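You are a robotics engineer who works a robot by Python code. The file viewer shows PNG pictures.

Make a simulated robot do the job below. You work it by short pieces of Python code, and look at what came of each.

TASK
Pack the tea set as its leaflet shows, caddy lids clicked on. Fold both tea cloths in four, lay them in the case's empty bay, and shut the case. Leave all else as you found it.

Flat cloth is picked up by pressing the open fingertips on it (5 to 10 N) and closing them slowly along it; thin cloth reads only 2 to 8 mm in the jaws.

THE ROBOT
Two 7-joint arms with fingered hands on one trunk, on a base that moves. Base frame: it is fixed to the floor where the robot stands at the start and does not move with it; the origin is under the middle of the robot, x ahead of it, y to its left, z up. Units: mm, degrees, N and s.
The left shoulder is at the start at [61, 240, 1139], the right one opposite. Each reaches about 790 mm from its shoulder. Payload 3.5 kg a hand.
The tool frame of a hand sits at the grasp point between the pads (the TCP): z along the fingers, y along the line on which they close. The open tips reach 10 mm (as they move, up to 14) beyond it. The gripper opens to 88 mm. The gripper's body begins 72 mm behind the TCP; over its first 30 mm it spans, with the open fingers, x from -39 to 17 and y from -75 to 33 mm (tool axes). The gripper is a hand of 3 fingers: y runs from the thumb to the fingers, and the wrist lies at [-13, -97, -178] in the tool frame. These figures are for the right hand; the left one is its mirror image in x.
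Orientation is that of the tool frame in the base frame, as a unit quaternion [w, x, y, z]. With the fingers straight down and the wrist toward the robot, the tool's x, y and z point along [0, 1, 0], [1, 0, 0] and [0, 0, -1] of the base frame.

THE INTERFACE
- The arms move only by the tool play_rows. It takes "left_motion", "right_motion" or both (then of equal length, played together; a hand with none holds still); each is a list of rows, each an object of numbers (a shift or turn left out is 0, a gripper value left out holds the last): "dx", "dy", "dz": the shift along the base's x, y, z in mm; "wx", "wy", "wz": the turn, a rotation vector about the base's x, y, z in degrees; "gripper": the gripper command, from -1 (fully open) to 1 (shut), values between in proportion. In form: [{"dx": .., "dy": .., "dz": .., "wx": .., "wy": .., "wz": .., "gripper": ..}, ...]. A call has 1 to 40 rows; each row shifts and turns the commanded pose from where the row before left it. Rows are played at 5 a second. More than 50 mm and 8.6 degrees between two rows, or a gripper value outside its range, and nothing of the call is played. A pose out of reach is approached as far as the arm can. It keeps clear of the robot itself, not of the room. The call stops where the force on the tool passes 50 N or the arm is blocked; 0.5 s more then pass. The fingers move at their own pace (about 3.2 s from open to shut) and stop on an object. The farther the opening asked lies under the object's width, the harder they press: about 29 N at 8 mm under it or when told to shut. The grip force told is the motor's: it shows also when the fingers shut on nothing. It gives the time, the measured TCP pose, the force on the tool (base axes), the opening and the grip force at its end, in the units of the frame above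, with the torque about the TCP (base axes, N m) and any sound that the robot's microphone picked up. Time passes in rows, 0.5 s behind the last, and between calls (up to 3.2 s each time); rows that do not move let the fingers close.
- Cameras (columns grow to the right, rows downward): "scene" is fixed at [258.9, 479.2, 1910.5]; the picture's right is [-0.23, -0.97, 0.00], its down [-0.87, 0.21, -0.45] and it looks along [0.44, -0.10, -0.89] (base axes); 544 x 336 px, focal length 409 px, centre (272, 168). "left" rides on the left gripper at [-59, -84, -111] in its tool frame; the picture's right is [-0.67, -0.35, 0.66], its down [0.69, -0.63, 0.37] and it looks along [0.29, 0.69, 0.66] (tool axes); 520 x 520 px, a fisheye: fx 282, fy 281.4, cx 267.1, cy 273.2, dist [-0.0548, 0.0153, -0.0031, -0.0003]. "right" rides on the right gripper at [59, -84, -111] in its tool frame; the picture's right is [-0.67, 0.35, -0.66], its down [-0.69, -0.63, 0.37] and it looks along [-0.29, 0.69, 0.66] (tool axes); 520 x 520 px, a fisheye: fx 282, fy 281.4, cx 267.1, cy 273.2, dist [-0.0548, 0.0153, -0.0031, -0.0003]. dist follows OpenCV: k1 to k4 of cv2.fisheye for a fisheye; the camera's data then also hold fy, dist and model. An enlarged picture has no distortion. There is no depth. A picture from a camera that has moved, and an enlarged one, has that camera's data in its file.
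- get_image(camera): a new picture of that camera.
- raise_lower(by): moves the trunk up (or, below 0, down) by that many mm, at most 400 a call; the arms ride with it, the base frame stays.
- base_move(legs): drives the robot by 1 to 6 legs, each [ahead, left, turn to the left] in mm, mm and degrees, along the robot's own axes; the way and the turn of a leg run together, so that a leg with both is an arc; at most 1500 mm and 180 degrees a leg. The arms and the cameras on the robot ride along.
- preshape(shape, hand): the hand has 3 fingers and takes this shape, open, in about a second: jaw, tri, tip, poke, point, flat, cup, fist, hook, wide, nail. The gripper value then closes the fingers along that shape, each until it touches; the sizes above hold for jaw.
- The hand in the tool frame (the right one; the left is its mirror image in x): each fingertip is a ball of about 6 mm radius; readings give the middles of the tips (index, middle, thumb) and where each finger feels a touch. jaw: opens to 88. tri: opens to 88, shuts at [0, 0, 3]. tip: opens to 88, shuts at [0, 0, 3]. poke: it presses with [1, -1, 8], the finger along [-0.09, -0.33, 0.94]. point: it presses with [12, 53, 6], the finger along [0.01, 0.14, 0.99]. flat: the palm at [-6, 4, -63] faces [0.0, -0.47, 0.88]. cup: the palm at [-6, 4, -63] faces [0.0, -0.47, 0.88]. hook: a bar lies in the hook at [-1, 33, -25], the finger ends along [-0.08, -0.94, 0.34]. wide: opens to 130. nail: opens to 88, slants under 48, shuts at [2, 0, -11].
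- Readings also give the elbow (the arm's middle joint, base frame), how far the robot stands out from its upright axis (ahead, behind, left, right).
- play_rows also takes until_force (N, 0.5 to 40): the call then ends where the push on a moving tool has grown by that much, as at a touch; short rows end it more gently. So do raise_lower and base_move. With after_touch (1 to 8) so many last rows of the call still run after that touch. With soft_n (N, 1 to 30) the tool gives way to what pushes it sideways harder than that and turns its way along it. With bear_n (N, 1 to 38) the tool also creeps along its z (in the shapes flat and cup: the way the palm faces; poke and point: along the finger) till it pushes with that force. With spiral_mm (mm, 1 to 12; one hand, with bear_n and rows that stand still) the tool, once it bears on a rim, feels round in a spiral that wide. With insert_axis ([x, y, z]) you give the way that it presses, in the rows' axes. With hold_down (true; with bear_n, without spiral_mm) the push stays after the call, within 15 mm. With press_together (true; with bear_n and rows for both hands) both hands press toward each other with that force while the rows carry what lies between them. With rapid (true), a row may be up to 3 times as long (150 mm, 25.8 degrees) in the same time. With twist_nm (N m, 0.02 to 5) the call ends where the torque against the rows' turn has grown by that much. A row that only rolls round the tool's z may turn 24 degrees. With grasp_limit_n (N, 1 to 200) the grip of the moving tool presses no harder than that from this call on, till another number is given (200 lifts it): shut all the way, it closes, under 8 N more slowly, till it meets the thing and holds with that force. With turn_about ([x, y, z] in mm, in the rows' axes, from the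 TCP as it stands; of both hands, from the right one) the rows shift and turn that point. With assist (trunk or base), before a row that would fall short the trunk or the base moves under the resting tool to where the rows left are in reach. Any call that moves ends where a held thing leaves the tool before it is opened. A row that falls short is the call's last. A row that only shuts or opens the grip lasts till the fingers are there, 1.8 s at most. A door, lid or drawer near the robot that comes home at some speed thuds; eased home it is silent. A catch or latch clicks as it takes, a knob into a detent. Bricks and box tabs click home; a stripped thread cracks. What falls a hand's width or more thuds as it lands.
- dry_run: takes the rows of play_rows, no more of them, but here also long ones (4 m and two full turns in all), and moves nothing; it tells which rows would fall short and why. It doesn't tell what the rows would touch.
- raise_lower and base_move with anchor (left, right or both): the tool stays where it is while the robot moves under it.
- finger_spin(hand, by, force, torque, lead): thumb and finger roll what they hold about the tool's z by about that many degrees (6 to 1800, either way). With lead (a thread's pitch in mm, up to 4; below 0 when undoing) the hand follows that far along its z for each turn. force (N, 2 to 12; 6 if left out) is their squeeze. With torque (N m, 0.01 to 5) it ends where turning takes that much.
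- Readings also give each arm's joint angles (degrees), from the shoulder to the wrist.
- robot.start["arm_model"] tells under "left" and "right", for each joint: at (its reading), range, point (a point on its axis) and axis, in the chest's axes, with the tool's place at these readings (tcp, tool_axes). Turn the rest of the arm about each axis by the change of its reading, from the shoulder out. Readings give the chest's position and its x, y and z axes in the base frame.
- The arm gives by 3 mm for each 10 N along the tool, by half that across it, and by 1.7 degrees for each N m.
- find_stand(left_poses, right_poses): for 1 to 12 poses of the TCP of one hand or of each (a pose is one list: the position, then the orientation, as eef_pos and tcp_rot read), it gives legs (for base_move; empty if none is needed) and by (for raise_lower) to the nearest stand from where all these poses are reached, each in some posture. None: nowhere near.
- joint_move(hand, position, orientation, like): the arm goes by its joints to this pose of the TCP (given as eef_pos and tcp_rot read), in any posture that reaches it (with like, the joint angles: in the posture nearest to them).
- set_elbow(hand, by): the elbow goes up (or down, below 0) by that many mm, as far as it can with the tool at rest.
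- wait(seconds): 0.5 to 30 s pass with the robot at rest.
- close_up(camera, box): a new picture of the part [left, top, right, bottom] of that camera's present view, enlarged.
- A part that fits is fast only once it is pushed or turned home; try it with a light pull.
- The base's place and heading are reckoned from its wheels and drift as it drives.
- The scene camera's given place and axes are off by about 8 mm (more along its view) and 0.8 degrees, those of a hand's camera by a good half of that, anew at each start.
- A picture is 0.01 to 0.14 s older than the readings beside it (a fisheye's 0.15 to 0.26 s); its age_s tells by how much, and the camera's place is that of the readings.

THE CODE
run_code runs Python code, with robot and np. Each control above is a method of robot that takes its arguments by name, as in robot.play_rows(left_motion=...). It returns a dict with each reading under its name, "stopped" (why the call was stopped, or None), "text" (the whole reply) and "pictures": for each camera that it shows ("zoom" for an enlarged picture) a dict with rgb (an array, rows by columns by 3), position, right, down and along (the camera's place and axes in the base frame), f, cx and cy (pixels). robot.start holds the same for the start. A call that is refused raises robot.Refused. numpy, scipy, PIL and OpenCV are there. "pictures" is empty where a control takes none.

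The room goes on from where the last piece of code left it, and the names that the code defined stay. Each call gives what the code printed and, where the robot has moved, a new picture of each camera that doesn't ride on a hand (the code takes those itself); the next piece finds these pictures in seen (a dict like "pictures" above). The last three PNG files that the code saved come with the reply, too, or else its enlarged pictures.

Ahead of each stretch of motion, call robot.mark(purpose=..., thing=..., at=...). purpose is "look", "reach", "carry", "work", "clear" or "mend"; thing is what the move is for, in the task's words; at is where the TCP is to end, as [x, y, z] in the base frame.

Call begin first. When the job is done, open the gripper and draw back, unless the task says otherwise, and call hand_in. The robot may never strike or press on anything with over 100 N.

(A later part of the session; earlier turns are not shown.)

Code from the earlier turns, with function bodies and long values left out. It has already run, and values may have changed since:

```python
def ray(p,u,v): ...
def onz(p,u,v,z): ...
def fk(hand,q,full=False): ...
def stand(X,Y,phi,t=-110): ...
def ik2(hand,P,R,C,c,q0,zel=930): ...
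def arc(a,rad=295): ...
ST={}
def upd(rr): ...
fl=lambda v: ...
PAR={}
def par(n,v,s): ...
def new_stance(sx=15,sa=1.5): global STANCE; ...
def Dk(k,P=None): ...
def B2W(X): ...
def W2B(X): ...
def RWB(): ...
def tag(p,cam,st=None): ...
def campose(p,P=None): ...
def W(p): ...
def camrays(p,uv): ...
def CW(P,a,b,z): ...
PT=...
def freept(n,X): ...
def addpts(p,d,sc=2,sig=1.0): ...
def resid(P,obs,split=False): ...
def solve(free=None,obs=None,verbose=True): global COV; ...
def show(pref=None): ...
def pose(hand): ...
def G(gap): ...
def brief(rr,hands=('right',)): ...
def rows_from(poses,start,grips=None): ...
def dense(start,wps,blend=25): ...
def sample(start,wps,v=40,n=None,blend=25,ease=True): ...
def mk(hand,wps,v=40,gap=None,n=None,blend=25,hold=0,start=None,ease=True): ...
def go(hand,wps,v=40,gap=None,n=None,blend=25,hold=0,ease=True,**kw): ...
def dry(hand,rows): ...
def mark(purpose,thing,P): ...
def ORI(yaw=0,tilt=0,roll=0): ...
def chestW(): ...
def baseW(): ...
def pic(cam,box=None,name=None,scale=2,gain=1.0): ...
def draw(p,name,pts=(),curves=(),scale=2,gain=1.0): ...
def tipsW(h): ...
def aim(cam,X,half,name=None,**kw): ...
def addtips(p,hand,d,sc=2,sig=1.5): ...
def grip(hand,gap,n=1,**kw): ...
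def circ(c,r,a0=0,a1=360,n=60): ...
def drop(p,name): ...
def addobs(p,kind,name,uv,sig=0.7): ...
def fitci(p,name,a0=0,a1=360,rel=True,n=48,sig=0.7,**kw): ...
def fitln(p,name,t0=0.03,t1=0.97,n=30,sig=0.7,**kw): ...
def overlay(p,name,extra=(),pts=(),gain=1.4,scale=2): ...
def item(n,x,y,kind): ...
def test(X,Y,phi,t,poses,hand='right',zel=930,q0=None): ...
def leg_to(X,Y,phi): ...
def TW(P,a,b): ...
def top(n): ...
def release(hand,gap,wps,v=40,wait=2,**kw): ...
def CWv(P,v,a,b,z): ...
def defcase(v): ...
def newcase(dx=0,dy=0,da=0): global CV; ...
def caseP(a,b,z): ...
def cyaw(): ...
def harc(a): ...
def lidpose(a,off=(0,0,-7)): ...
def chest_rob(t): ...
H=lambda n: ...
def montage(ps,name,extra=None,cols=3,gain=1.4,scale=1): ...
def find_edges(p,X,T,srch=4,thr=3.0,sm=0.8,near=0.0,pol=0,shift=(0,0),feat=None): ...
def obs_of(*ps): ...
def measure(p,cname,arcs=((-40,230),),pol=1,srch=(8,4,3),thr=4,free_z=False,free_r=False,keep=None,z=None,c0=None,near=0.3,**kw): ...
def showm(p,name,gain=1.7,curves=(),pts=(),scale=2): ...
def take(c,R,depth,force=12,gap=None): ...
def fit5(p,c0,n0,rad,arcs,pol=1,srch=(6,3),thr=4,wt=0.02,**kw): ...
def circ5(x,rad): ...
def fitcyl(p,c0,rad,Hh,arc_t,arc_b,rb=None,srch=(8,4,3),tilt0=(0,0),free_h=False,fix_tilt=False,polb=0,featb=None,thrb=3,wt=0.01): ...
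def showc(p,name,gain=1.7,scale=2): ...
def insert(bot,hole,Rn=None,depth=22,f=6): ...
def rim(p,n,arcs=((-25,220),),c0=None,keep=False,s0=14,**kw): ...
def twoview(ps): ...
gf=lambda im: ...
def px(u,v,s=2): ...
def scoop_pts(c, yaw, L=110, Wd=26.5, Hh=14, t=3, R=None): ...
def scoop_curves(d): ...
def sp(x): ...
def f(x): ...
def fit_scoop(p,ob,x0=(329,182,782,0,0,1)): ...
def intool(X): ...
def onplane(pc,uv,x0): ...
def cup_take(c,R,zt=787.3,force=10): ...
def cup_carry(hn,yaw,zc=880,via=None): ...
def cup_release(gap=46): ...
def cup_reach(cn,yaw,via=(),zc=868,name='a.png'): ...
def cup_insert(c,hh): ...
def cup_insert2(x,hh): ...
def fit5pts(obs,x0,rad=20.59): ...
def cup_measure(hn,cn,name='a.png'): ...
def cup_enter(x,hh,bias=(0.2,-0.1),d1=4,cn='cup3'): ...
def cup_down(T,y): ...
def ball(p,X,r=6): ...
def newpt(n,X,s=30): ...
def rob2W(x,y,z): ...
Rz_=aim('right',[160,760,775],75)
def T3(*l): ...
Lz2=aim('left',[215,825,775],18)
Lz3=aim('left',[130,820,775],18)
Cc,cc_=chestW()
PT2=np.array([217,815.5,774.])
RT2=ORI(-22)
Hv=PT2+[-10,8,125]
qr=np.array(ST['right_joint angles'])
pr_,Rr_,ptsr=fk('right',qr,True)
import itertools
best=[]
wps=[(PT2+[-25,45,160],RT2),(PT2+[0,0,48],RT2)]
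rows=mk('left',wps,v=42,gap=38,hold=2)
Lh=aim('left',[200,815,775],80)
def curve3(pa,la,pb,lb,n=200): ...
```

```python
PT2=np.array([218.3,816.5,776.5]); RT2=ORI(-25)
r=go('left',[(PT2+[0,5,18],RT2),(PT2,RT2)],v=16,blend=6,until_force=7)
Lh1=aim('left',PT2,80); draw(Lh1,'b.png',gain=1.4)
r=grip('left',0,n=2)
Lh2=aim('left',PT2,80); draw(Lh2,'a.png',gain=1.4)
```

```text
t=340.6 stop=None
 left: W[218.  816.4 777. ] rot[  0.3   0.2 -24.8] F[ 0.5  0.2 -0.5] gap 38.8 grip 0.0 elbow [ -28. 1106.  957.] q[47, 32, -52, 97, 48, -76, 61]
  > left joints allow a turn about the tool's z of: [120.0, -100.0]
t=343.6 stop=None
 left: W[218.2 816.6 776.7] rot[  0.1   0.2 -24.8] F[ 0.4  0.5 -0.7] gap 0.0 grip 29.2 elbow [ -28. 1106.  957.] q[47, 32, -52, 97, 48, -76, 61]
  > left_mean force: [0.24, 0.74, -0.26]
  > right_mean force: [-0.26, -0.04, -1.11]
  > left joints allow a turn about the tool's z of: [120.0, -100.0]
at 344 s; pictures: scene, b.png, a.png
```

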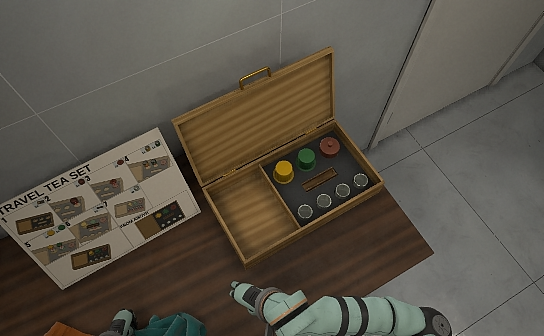

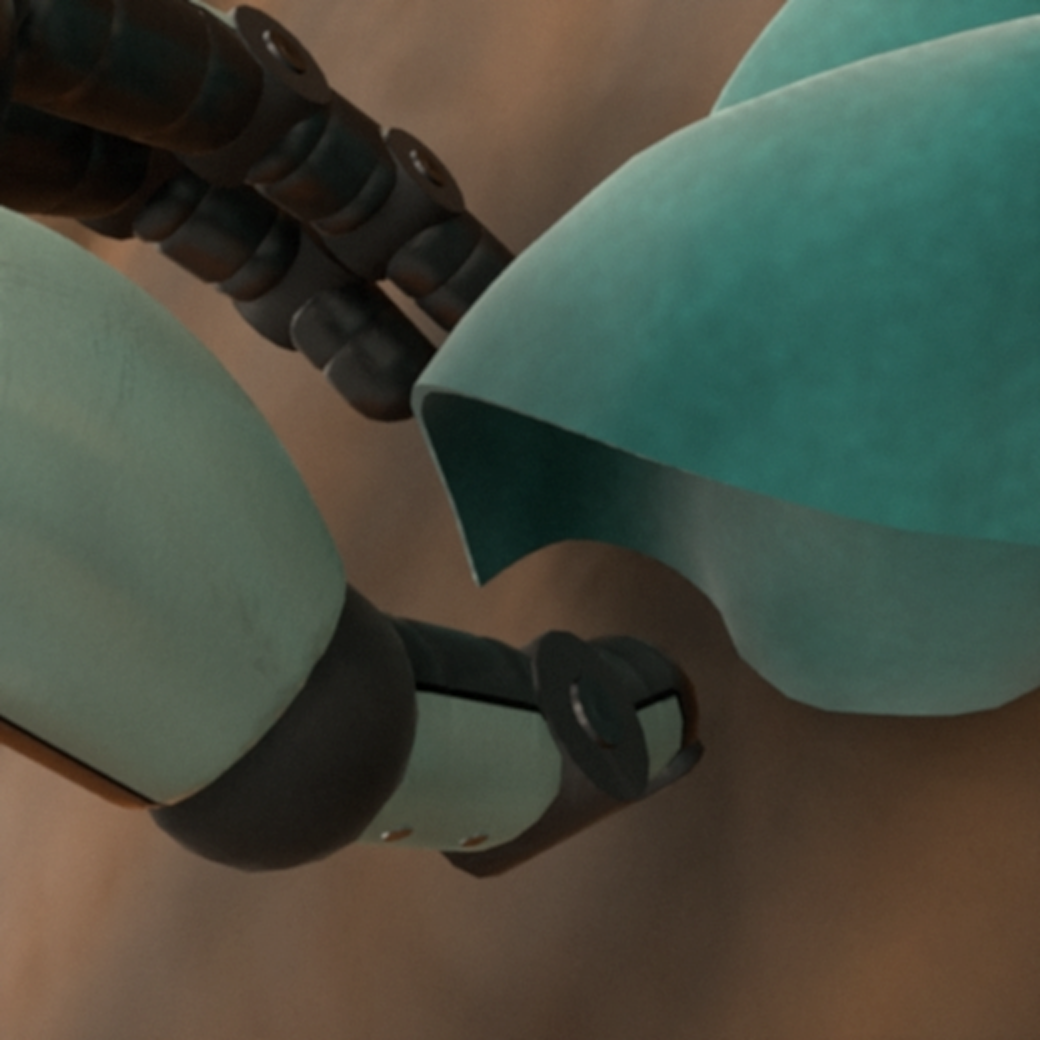

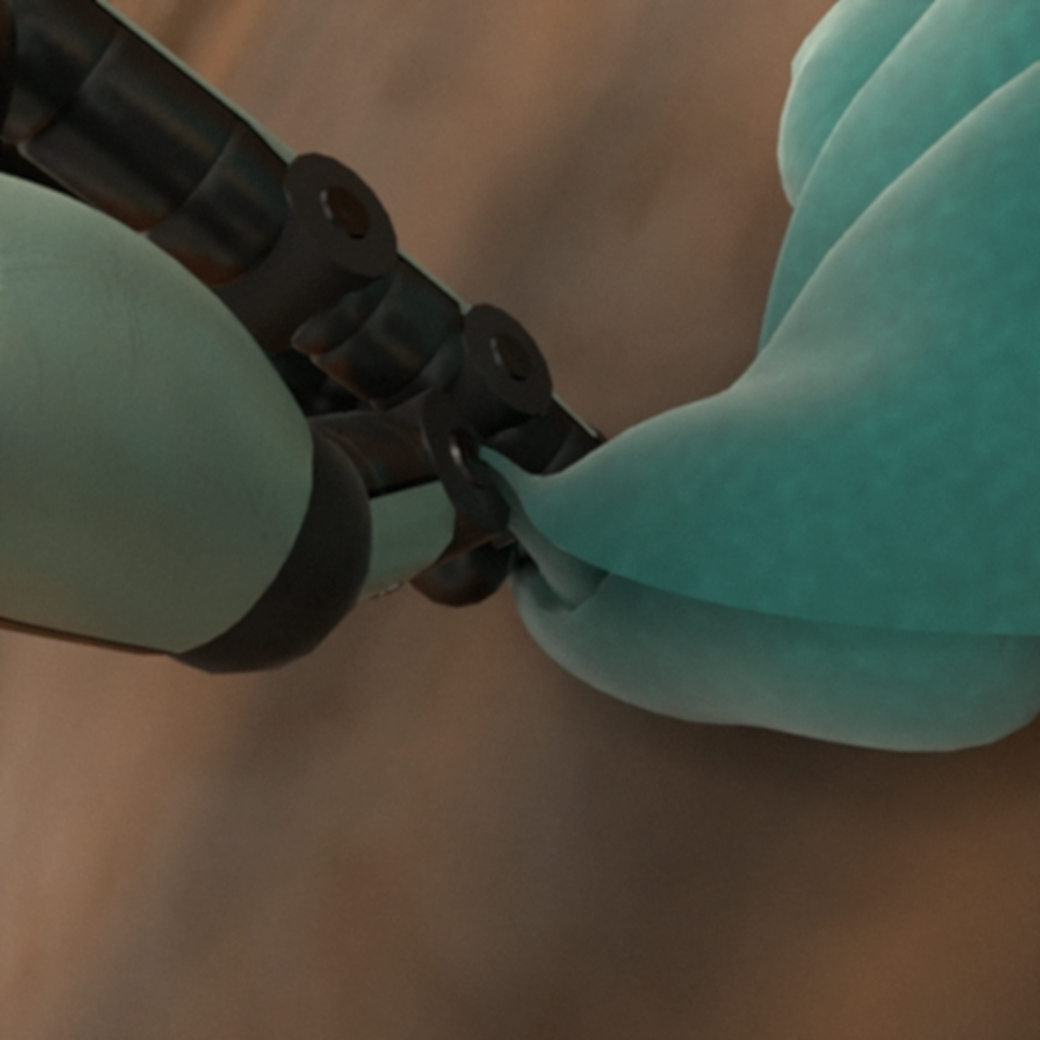

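```python
p,R=pose('left')
mark('work','tea cloth',[210,830,900])
r=go('left',[(p+[-2,4,40],R),(np.array([210,835,905.]),R)],v=22)
Rv=aim('right',[180,790,820],110); draw(Rv,'a.png',gain=1.5)
Lv=aim('left',pose('left')[0]+[0,0,-50],130); draw(Lv,'b.png',gain=1.4)
```

```text
t=345.9 stop=None
 left: W[209.6 834.6 905. ] rot[ -0.1   0.2 -24.9] F[ 0.2  0.3 -1.1] gap 0.0 grip 29.0 elbow [  -2. 1135. 1011.] q[55, 41, -44, 112, 69, -96, 70]
  > left joints allow a turn about the tool's z of: [150.0, -60.0]
at 346 s; pictures: scene, a.png, b.png
```

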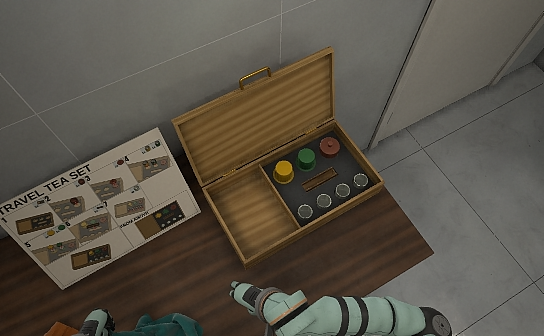

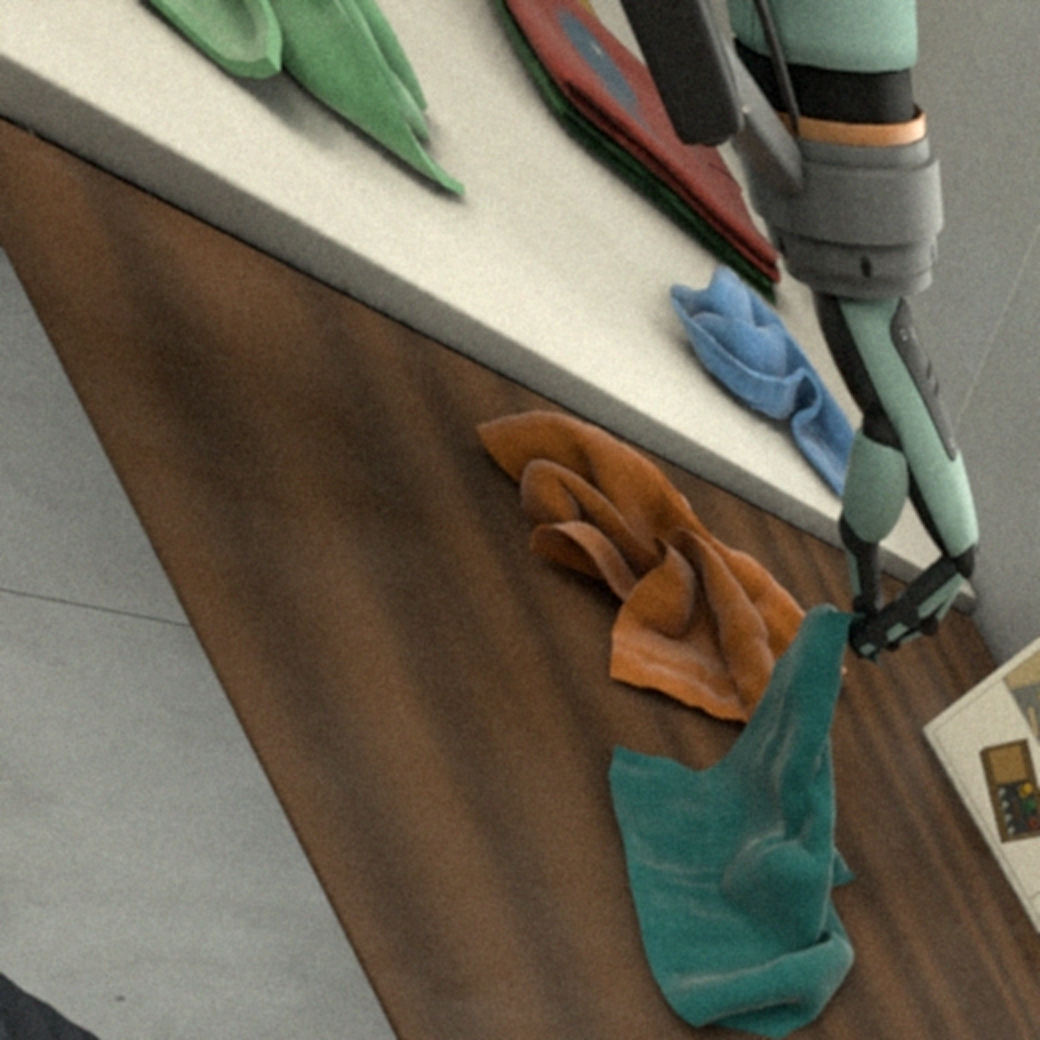

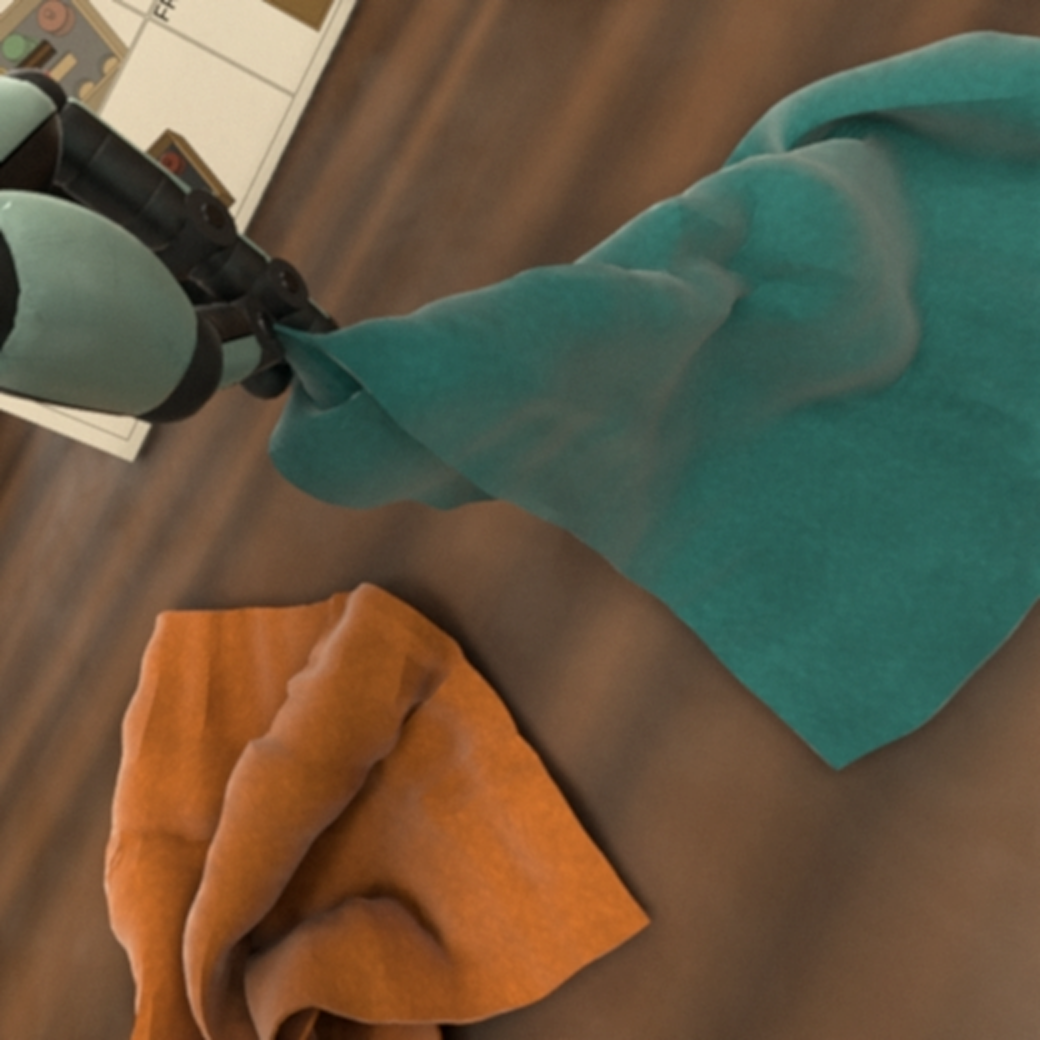

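```python
T1,e=T3((Lv,(838,769)),(Rv,(616,745))); print('T1',T1,e)
ea=curve3(Lv,[(760,700),(680,612),(590,545),(500,495),(430,445),(360,385),(325,345)],Rv,[(616,745),(665,757),(697,771),(715,766),(742,735),(775,668),(800,630),(815,607),(835,606),(852,615)])
eb=curve3(Lv,[(900,735),(960,695),(1030,612)],Rv,[(616,745),(609,775),(622,840),(635,900),(655,970),(675,1015)])
E=np.vstack([T1,ea,pose('left')[0]]); print('edge a',np.linalg.norm(np.diff(E,axis=0),axis=1).sum())
for t in (7,-60):
    test(-302,760,-0.7,t,[('grab',(100,825,768),ORI(85)),('hang',(65,620,1030),ORI(80)),('lay',(65,870,790),ORI(80)),('fold',(65,650,775),ORI(80))],'right')
    test(-302,760,-0.7,t,[('hang',(280,620,1030),ORI(-75)),('lay',(280,870,790),ORI(-75)),('fold',(280,650,775),ORI(-75))],'left',q0=[50,35,-45,100,60,-80,30])
```

```text
T1 [113.6 865.8 770.3] [1.1, 1.1]
(760, 700) [132.8 863.  770.2] 0.2
(680, 612) [155.9 856.  771.6] 0.2
(590, 545) [168.7 847.8 817.5] 0.1
(500, 495) [172.6 842.4 865.6] 0.2
(430, 445) [175.9 837.5 893.7] 0.2
(360, 385) [182.1 832.6 913.2] 0.3
(325, 345) [191.2 829.8 916. ] 0.2
(900, 735) [108.9 855.2 736.5] 0.0
(960, 695) [102.4 836.6 755.4] 0.0
(1030, 612) [ 98.1 811.2 750.1] 0.0
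edge a 222.15660137399124
stand -302 760 -0.7 7 [-243.  528. 1164.]
   grab [55, 24, -64, 93, 78, -63, 1] 0.0 [ -6. 463. 963.]
   hang [59, 71, -32, 130, 126, -84, 13] 0.0 [ -62.  277. 1122.]
   lay [60, 20, -70, 98, 69, -64, 23] 0.0 [  9. 490. 975.]
   fold [35, 52, -51, 116, 84, -64, -7] 0.0 [-100.  316.  977.]
stand -302 760 -0.7 7 [-237.  998. 1164.]
   hang [95, 7, -43, 44, 103, -85, -1] 0.0 [  66.  912. 1145.]
   lay [54, 29, -36, 63, 99, -78, -30] 0.0 [   7. 1087.  984.]
   fold [78, -5, -47, 16, 98, -58, -41] 0.0 [  29.  878. 1047.]
stand -302 760 -0.7 -60 [-216.  528. 1088.]
   grab [67, 31, -65, 107, 82, -69, 17] 0.0 [ 45. 446. 930.]
   hang [74, 77, -28, 131, 140, -88, 21] 0.0 [ -36.  276. 1097.]
   lay [74, 25, -70, 111, 74, -71, 38] 0.0 [ 65. 486. 950.]
   fold [41, 58, -44, 130, 89, -72, 6] 0.0 [-70. 297. 930.]
stand -302 760 -0.7 -60 [-211.  998. 1088.]
   hang [104, 12, -40, 51, 107, -95, 11] 0.0 [  95.  920. 1099.]
   lay [60, 39, -35, 81, 103, -84, -14] 0.0 [  30. 1125.  930.]
   fold [79, 13, -54, 56, 92, -67, -8] 0.0 [ 77. 962. 963.]
at 346 s; pictures: none, as the robot has not moved
```

```python
Lv2=aim('left',T1+[10,-20,0],45); draw(Lv2,'a.png',gain=1.5,pts=[T1,np.r_[T1[:2],757],PT['oA'](PAR)])
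Rv2=aim('right',T1+[10,-20,0],30); draw(Rv2,'b.png',gain=1.7,pts=[T1,np.r_[T1[:2],757],PT['oA'](PAR)])
print('oA now',T3((Lv,(651,921)),(Rv,(611,679))),PT['oA'](PAR))
```

```text
oA now (array([132.8, 929.1, 760.6]), [1.3, 1.3]) [132.90407208 928.24915819 764.77126536]
at 346 s; pictures: a.png, b.png
```

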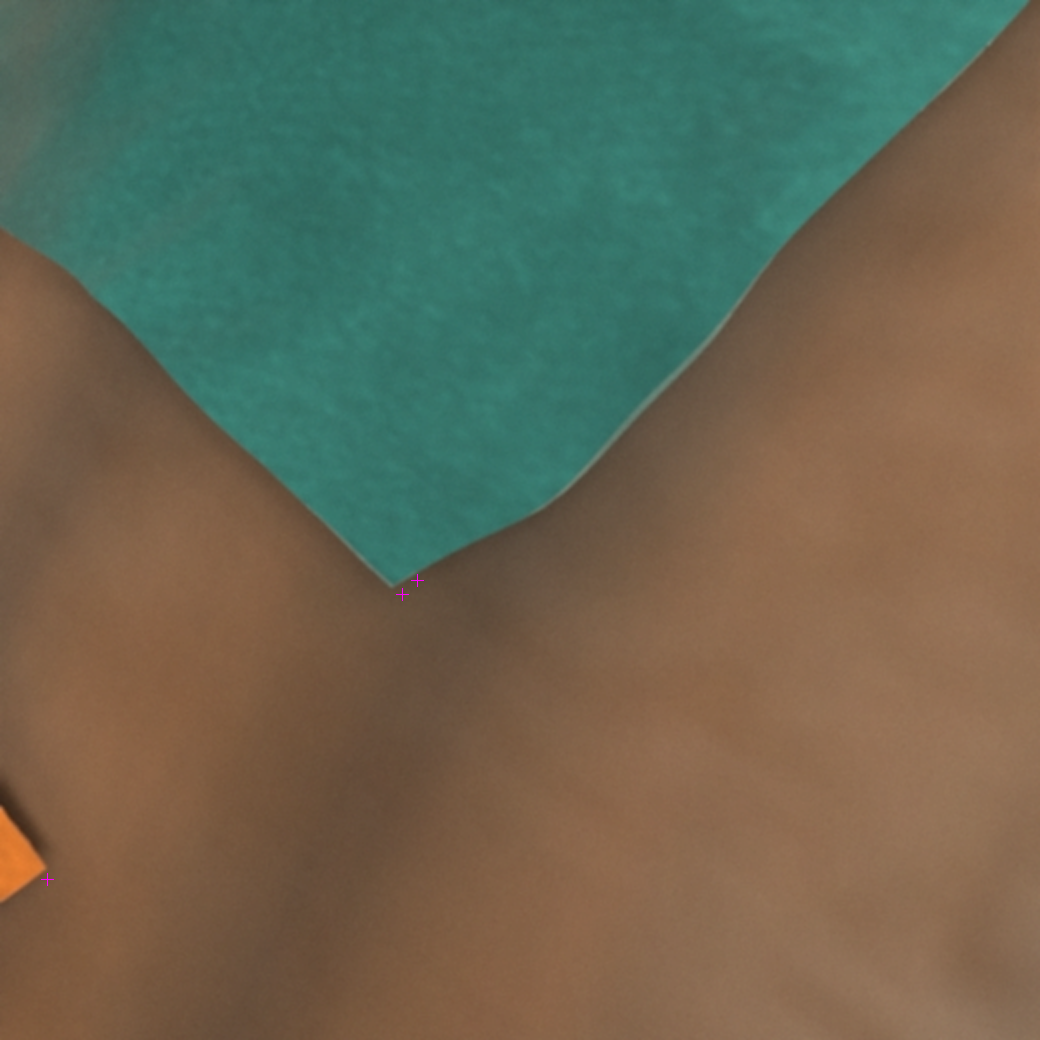

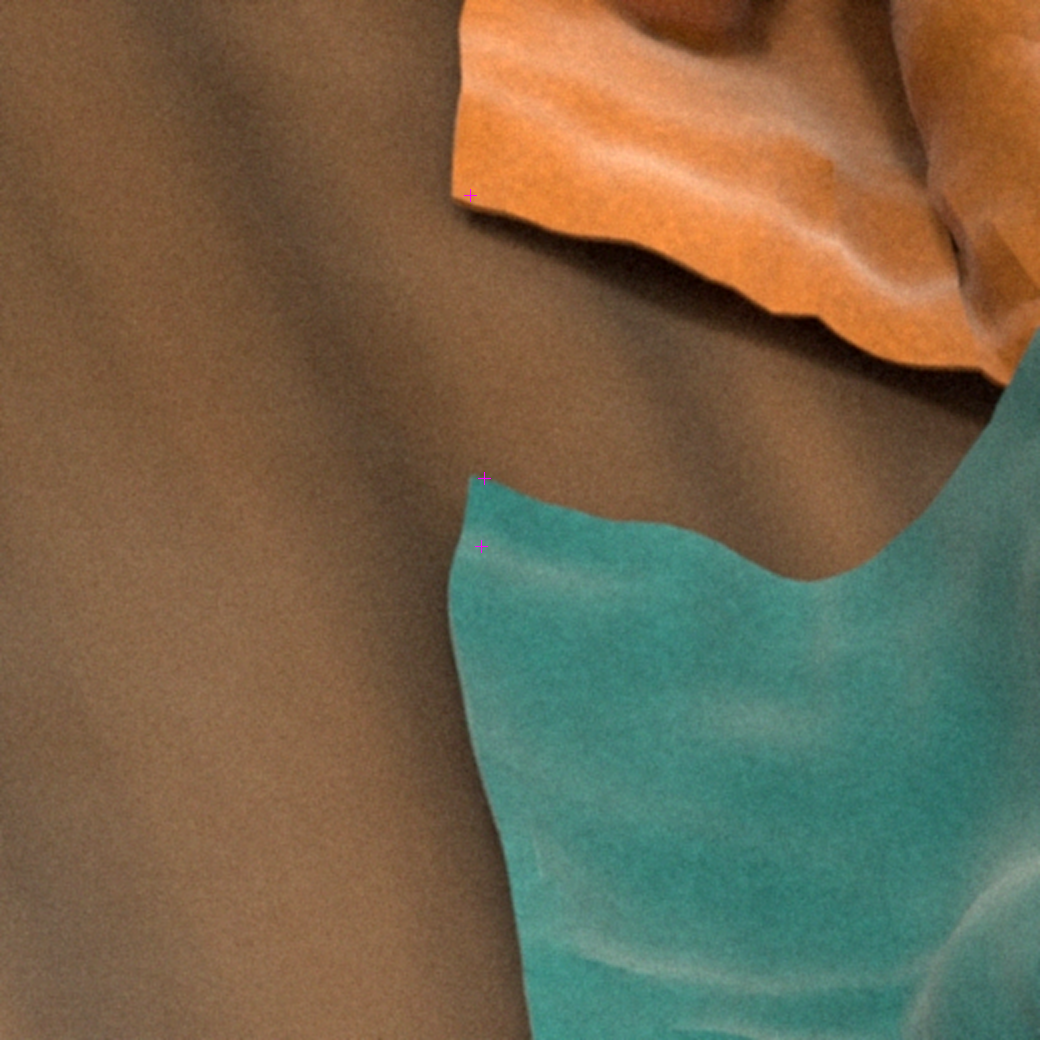

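```python
def mk2(wl,wr,v=35,gl=None,gr=None,blend=25,hold=0,n=None,ease=True,blendr=None):
    if n is None: n=max(len(sample(pose('left'),wl,v,None,blend,ease)),len(sample(pose('right'),wr,v,None,blend,ease)))
    return mk('left',wl,gap=gl,n=n,blend=blend,hold=hold,ease=ease),mk('right',wr,gap=gr,n=n,blend=blend if blendr is None else blendr,hold=hold,ease=ease)
def play2(L_,R_,check=True,**kw):
    if check:
        d=robot.dry_run(left_motion=L_,right_motion=R_)
        if 'short' in d['text'] or 'every row is in reach' not in d['text']: print(d['text']); return None
    return brief(robot.play_rows(left_motion=L_,right_motion=R_,**kw),('left','right'))
mark('reach','tea cloth',[125,858,815])
r=brief(robot.raise_lower(by=-50),('left','right'))
ua=np.array([42.3,-9.8,0]); ua/=np.linalg.norm(ua); na=np.array([-ua[1],ua[0],0])   # along edge a, outward normal
PR=np.r_[T1[:2],766]+13*ua-4*na; RR=ORI(77)
L_,R_=mk2([(np.array([250,845,872.]),ORI(-82))],[(PR+[-12,-70,95],RR),(PR+[0,0,48],RR)],gr=26,hold=2,v=36)
r=play2(L_,R_)
if r:
    Rv=aim('right',PR,70); draw(Rv,'a.png',gain=1.5,pts=[T1])
    Lv=aim('left',PR+[40,-30,20],90); draw(Lv,'b.png',gain=1.4,pts=[T1])
```

```text
t=347.6 stop=None
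 left: W[209.4 834.7 856.8] rot[  0.1   0.3 -25. ] F[ 0.3  1.1 -1.3] gap 0.0 grip 29.8 elbow [  22. 1150.  980.] q[62, 47, -49, 117, 71, -94, 77]
 right: W[ 96.  536.4 915.9] rot[ 0.2 -0.1 24.2] F[-0.5  0.2 -1.3] gap 40.4 grip 0.0 elbow [-125.  233. 1067.] q[38, 83, -22, 144, 86, -82, 70]
t=351.3 stop=None
 left: W[251.  844.8 870. ] rot[ -0.2  -0.4 -81.8] F[ 0.5  0.4 -1.1] gap 0.0 grip 29.1 elbow [  39. 1135.  997.] q[66, 45, -42, 89, 113, -85, -10]
 right: W[125.5 860.4 812.6] rot[ 0.1  0.6 77.1] F[-0.2 -1.  -1.3] gap 27.2 grip 0.0 elbow [ 36. 495. 931.] q[64, 20, -55, 100, 79, -82, 26]
  > left_mean force: [0.08, -0.3, -0.9]
  > right_mean force: [-0.15, -0.89, -1.31]
  > left joints allow a turn about the tool's z of: [80.0, -50.0]
  > right joints allow a turn about the tool's z of: [90.0, -70.0]
at 353 s; pictures: scene, a.png, b.png
```

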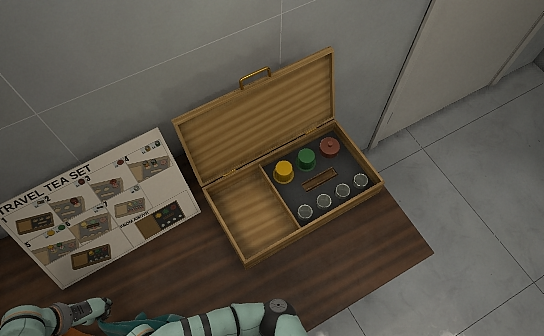

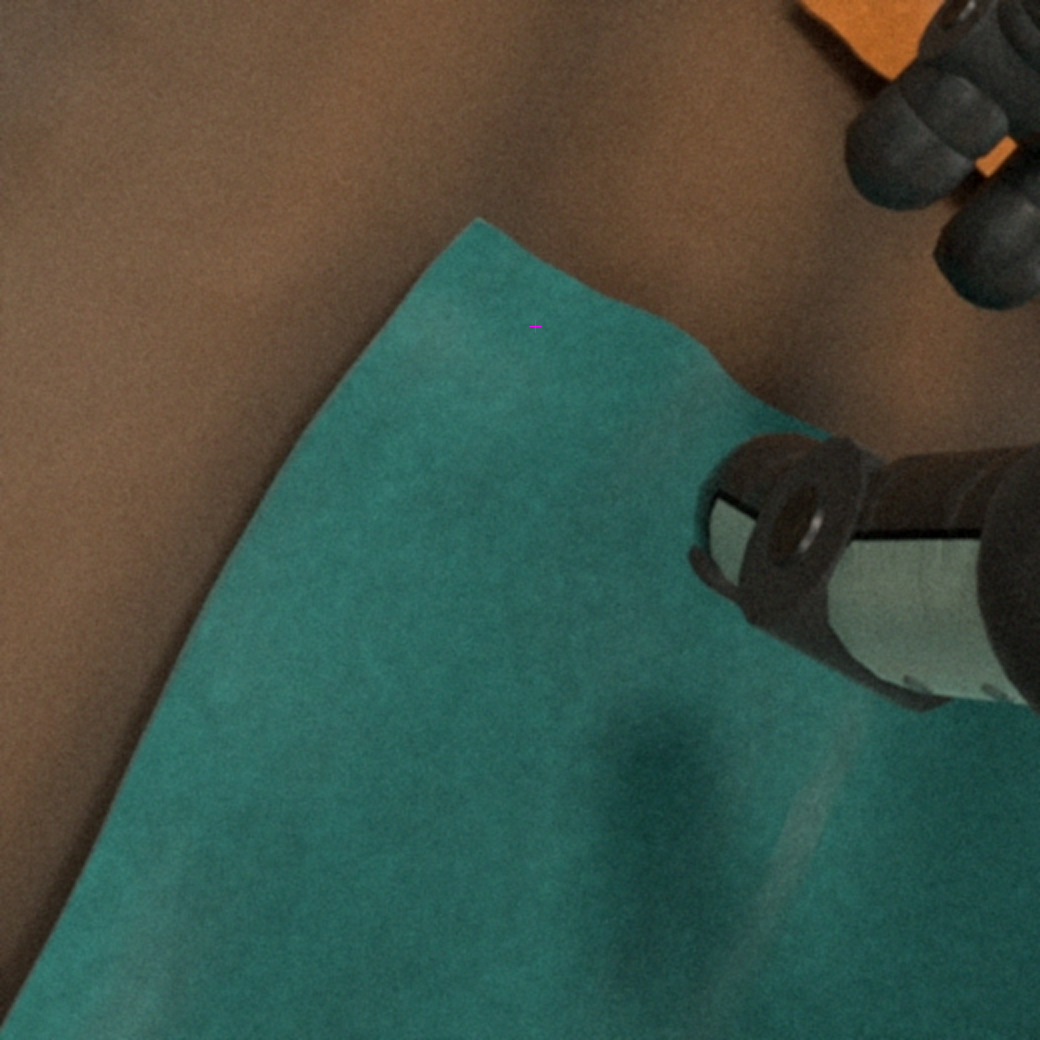

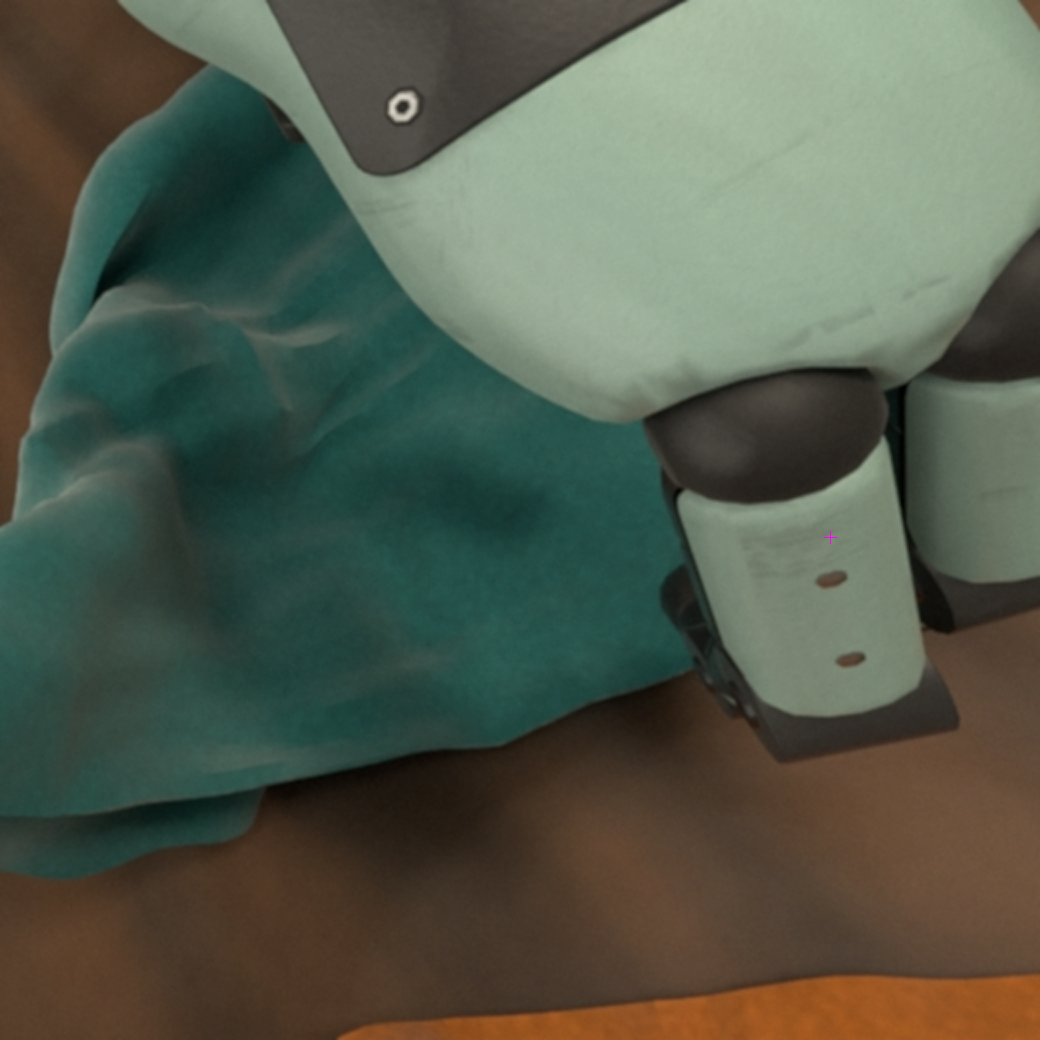

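```python
for z in (760,765,770,775):
    print(z,[onz(W(Rv),*px(*uv),z)[:2].round(1).tolist() for uv in [(478,217),(600,295),(690,333),(760,400),(830,435),(400,305),(300,435),(200,612)]])
Lw=pic('left'); draw(Lw,'b.png',gain=1.4)
print(curve3(Lv,[(690,668),(620,694),(505,744)],Rv,[(478,217),(540,260),(600,295),(660,315),(700,342),(740,385),(780,412),(830,435)]))
```

```text
760 [[106.8, 878.5], [123.6, 877.4], [135.9, 878.8], [147.5, 875.7], [158.3, 876.1], [102.9, 865.5], [99.2, 849.2], [97.7, 831.3]]
765 [[105.2, 876.0], [121.4, 875.0], [133.4, 876.3], [144.6, 873.3], [155.1, 873.7], [101.4, 863.4], [97.7, 847.6], [96.4, 830.2]]
770 [[103.5, 873.4], [119.3, 872.5], [130.9, 873.7], [141.8, 870.8], [151.9, 871.2], [99.8, 861.3], [96.3, 845.9], [95.0, 829.1]]
775 [[101.9, 870.9], [117.1, 870.0], [128.4, 871.2], [138.9, 868.4], [148.7, 868.8], [98.3, 859.1], [94.9, 844.3], [93.6, 828.0]]
(690, 668) [141.  873.1 766.1] 0.1
(620, 694) [151.9 872.3 767.7] 0.1
(505, 744) [171.4 868.8 758.3] 14.2
[[141.02601201 873.06896597 766.13062519]
 [151.8942188  872.26037621 767.74351728]
 [171.37982644 868.77156996 758.32742208]]
at 356 s; pictures: b.png
```

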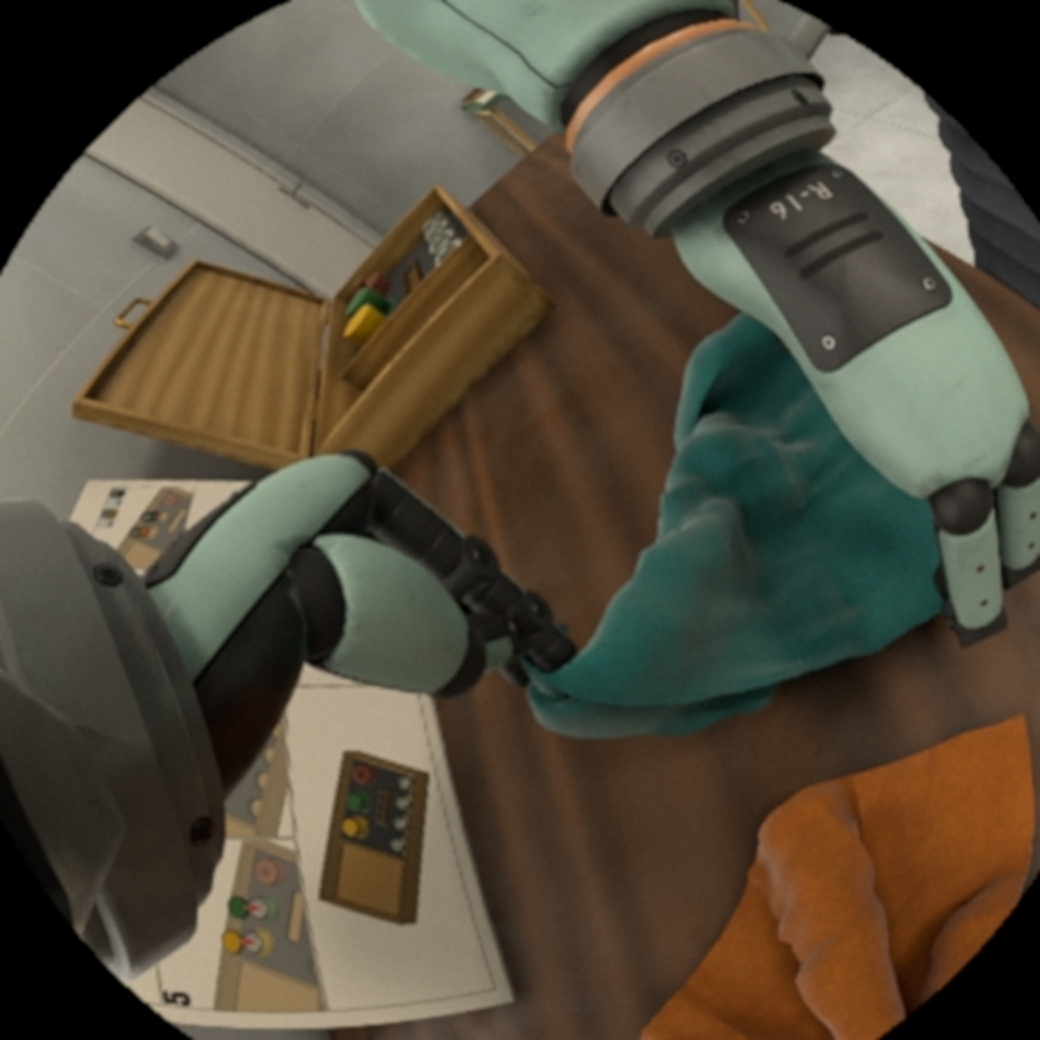

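```python
PR=np.array([116,869.5,766.5]); RR=ORI(82)
mark('reach','tea cloth',PR)
r=go('right',[(PR+[0,0,14],RR),(PR+[0,0,5],RR)],v=15,blend=5)
r=go('right',[(PR-[0,0,4],RR)],v=3,until_force=5,ease=False)
Rv1=aim('right',PR,70); draw(Rv1,'b.png',gain=1.5)
mark('work','tea cloth',PR)
r=brief(robot.play_rows(right_motion=[dict(gripper=G(18)),dict(gripper=G(9)),dict(gripper=1),{}],bear_n=5,grasp_limit_n=200))
Rv2=aim('right',PR,70); draw(Rv2,'a.png',gain=1.5)
```

```text
t=357.5 stop=None
 right: W[115.7 869.6 771.1] rot[ 0.1 -0.1 82. ] F[-1.7 -0.4  0. ] gap 27.2 grip 0.0 elbow [ 21. 502. 910.] q[60, 17, -57, 96, 76, -77, 15]
  > right joints allow a turn about the tool's z of: [90.0, -50.0]
t=358.7 stop=stopped in row 3 (right hand): the force on the tool changed by as much as was asked; the commanded pose now lies on the row's line, as far along as the tool got
 right: W[116.4 869.6 770.3] rot[ 0.  0. 82.] F[-1.  -1.3 -0.3] gap 25.6 grip 0.1 elbow [ 21. 502. 910.] q[60, 17, -57, 96, 76, -77, 15]
  > right joints allow a turn about the tool's z of: [90.0, -50.0]
  > stopped in row 3 (right hand): the force on the tool changed by as much as was asked; the commanded pose now lies on the row's line, as far along as the tool got
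t=361.2 stop=None
 right: W[116.3 869.5 768.5] rot[-0.  -0.2 82. ] F[ 0.  -0.3  6.6] gap 6.0 grip 29.2 elbow [ 20. 502. 909.] q[60, 17, -57, 95, 76, -76, 15]
  > left_mean force: [-0.27, 1.3, -0.31]
  > right_mean force: [-0.72, -0.66, 4.61]
  > right_touch: [[7.8, 8.9, 9.6], -, -]
  > right joints allow a turn about the tool's z of: [90.0, -50.0]
at 361 s; pictures: scene, b.png, a.png
```

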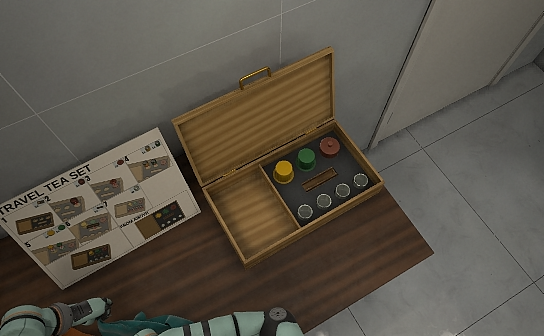

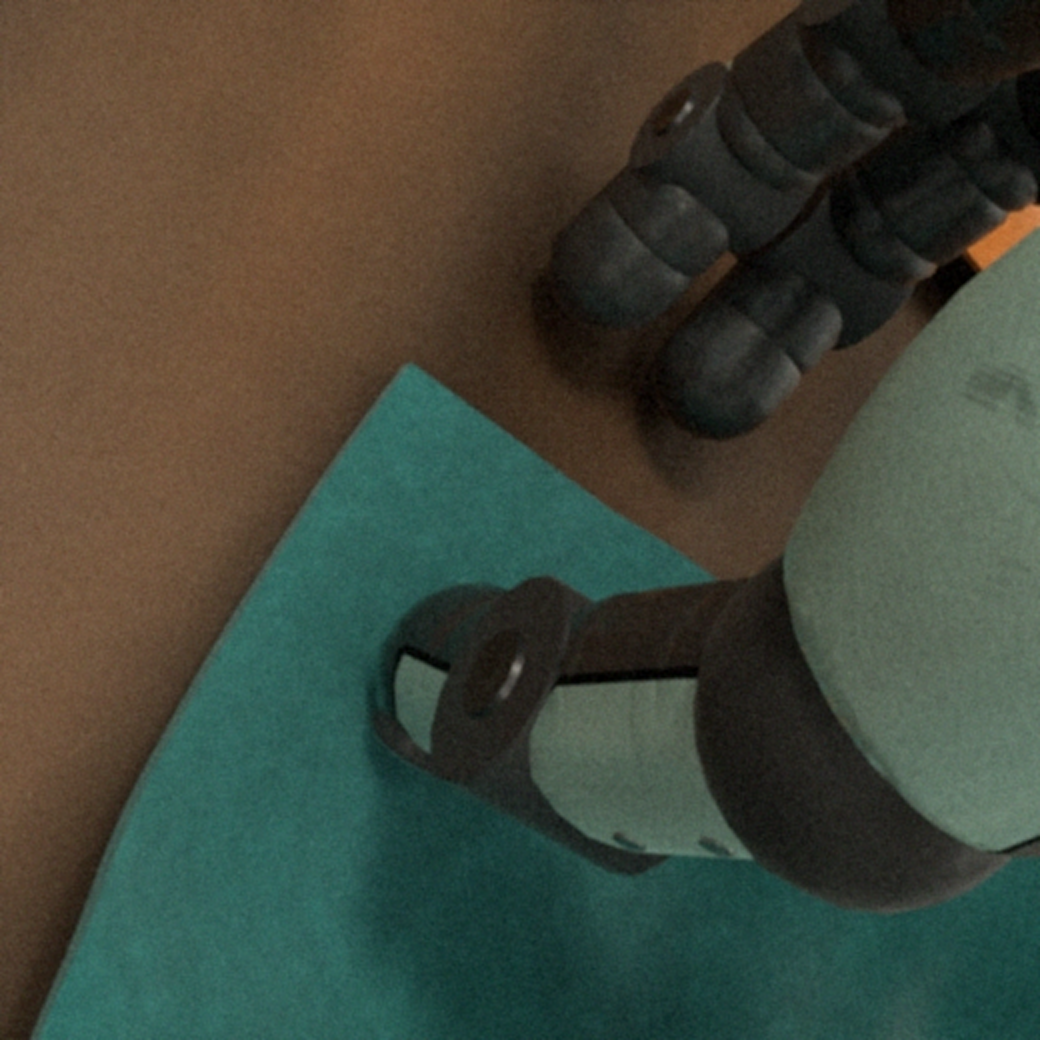

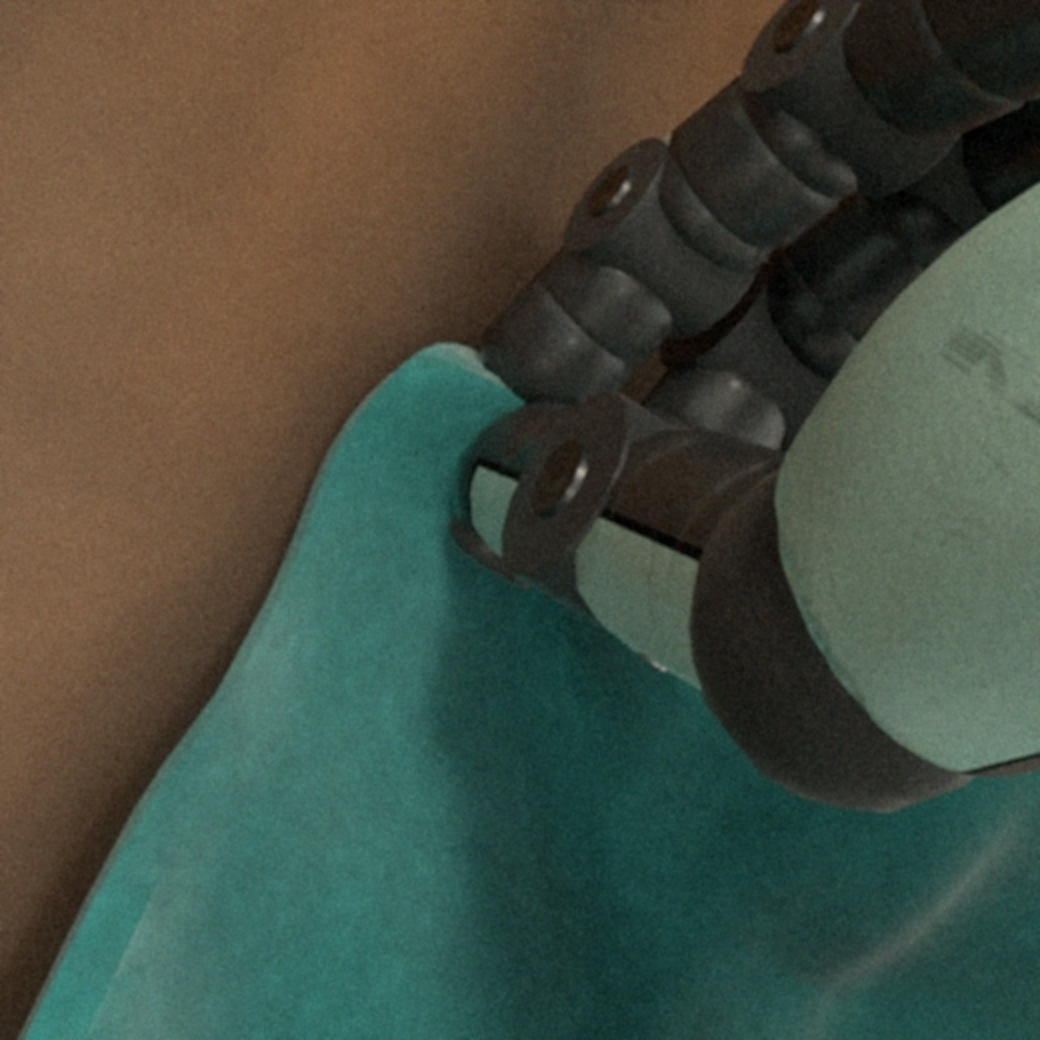

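```python
p,R=pose('right')
mark('work','tea cloth',[95,850,860])
r=go('right',[(p+[0,0,25],R),(np.array([95,845,850.]),R)],v=16,blend=10)
Rv=aim('right',pose('right')[0]+[20,-10,-25],120); draw(Rv,'a.png',gain=1.5)
Lv=pic('left'); draw(Lv,'b.png',gain=1.4)
```

```text
t=362.4 stop=stopped in row 4 (right hand): the held thing left the tool; the commanded pose is now the measured one
 right: W[109.5 861.9 808.2] rot[-0.1 -0.2 82. ] F[ 0.1  0.2 -0.9] gap 0.0 grip 29.4 elbow [ 33. 492. 928.] q[64, 20, -56, 102, 80, -81, 21]
  > right joints allow a turn about the tool's z of: [90.0, -70.0]
  > stopped in row 4 (right hand): the held thing left the tool; the commanded pose is now the measured one
at 362 s; pictures: scene, a.png, b.png
```

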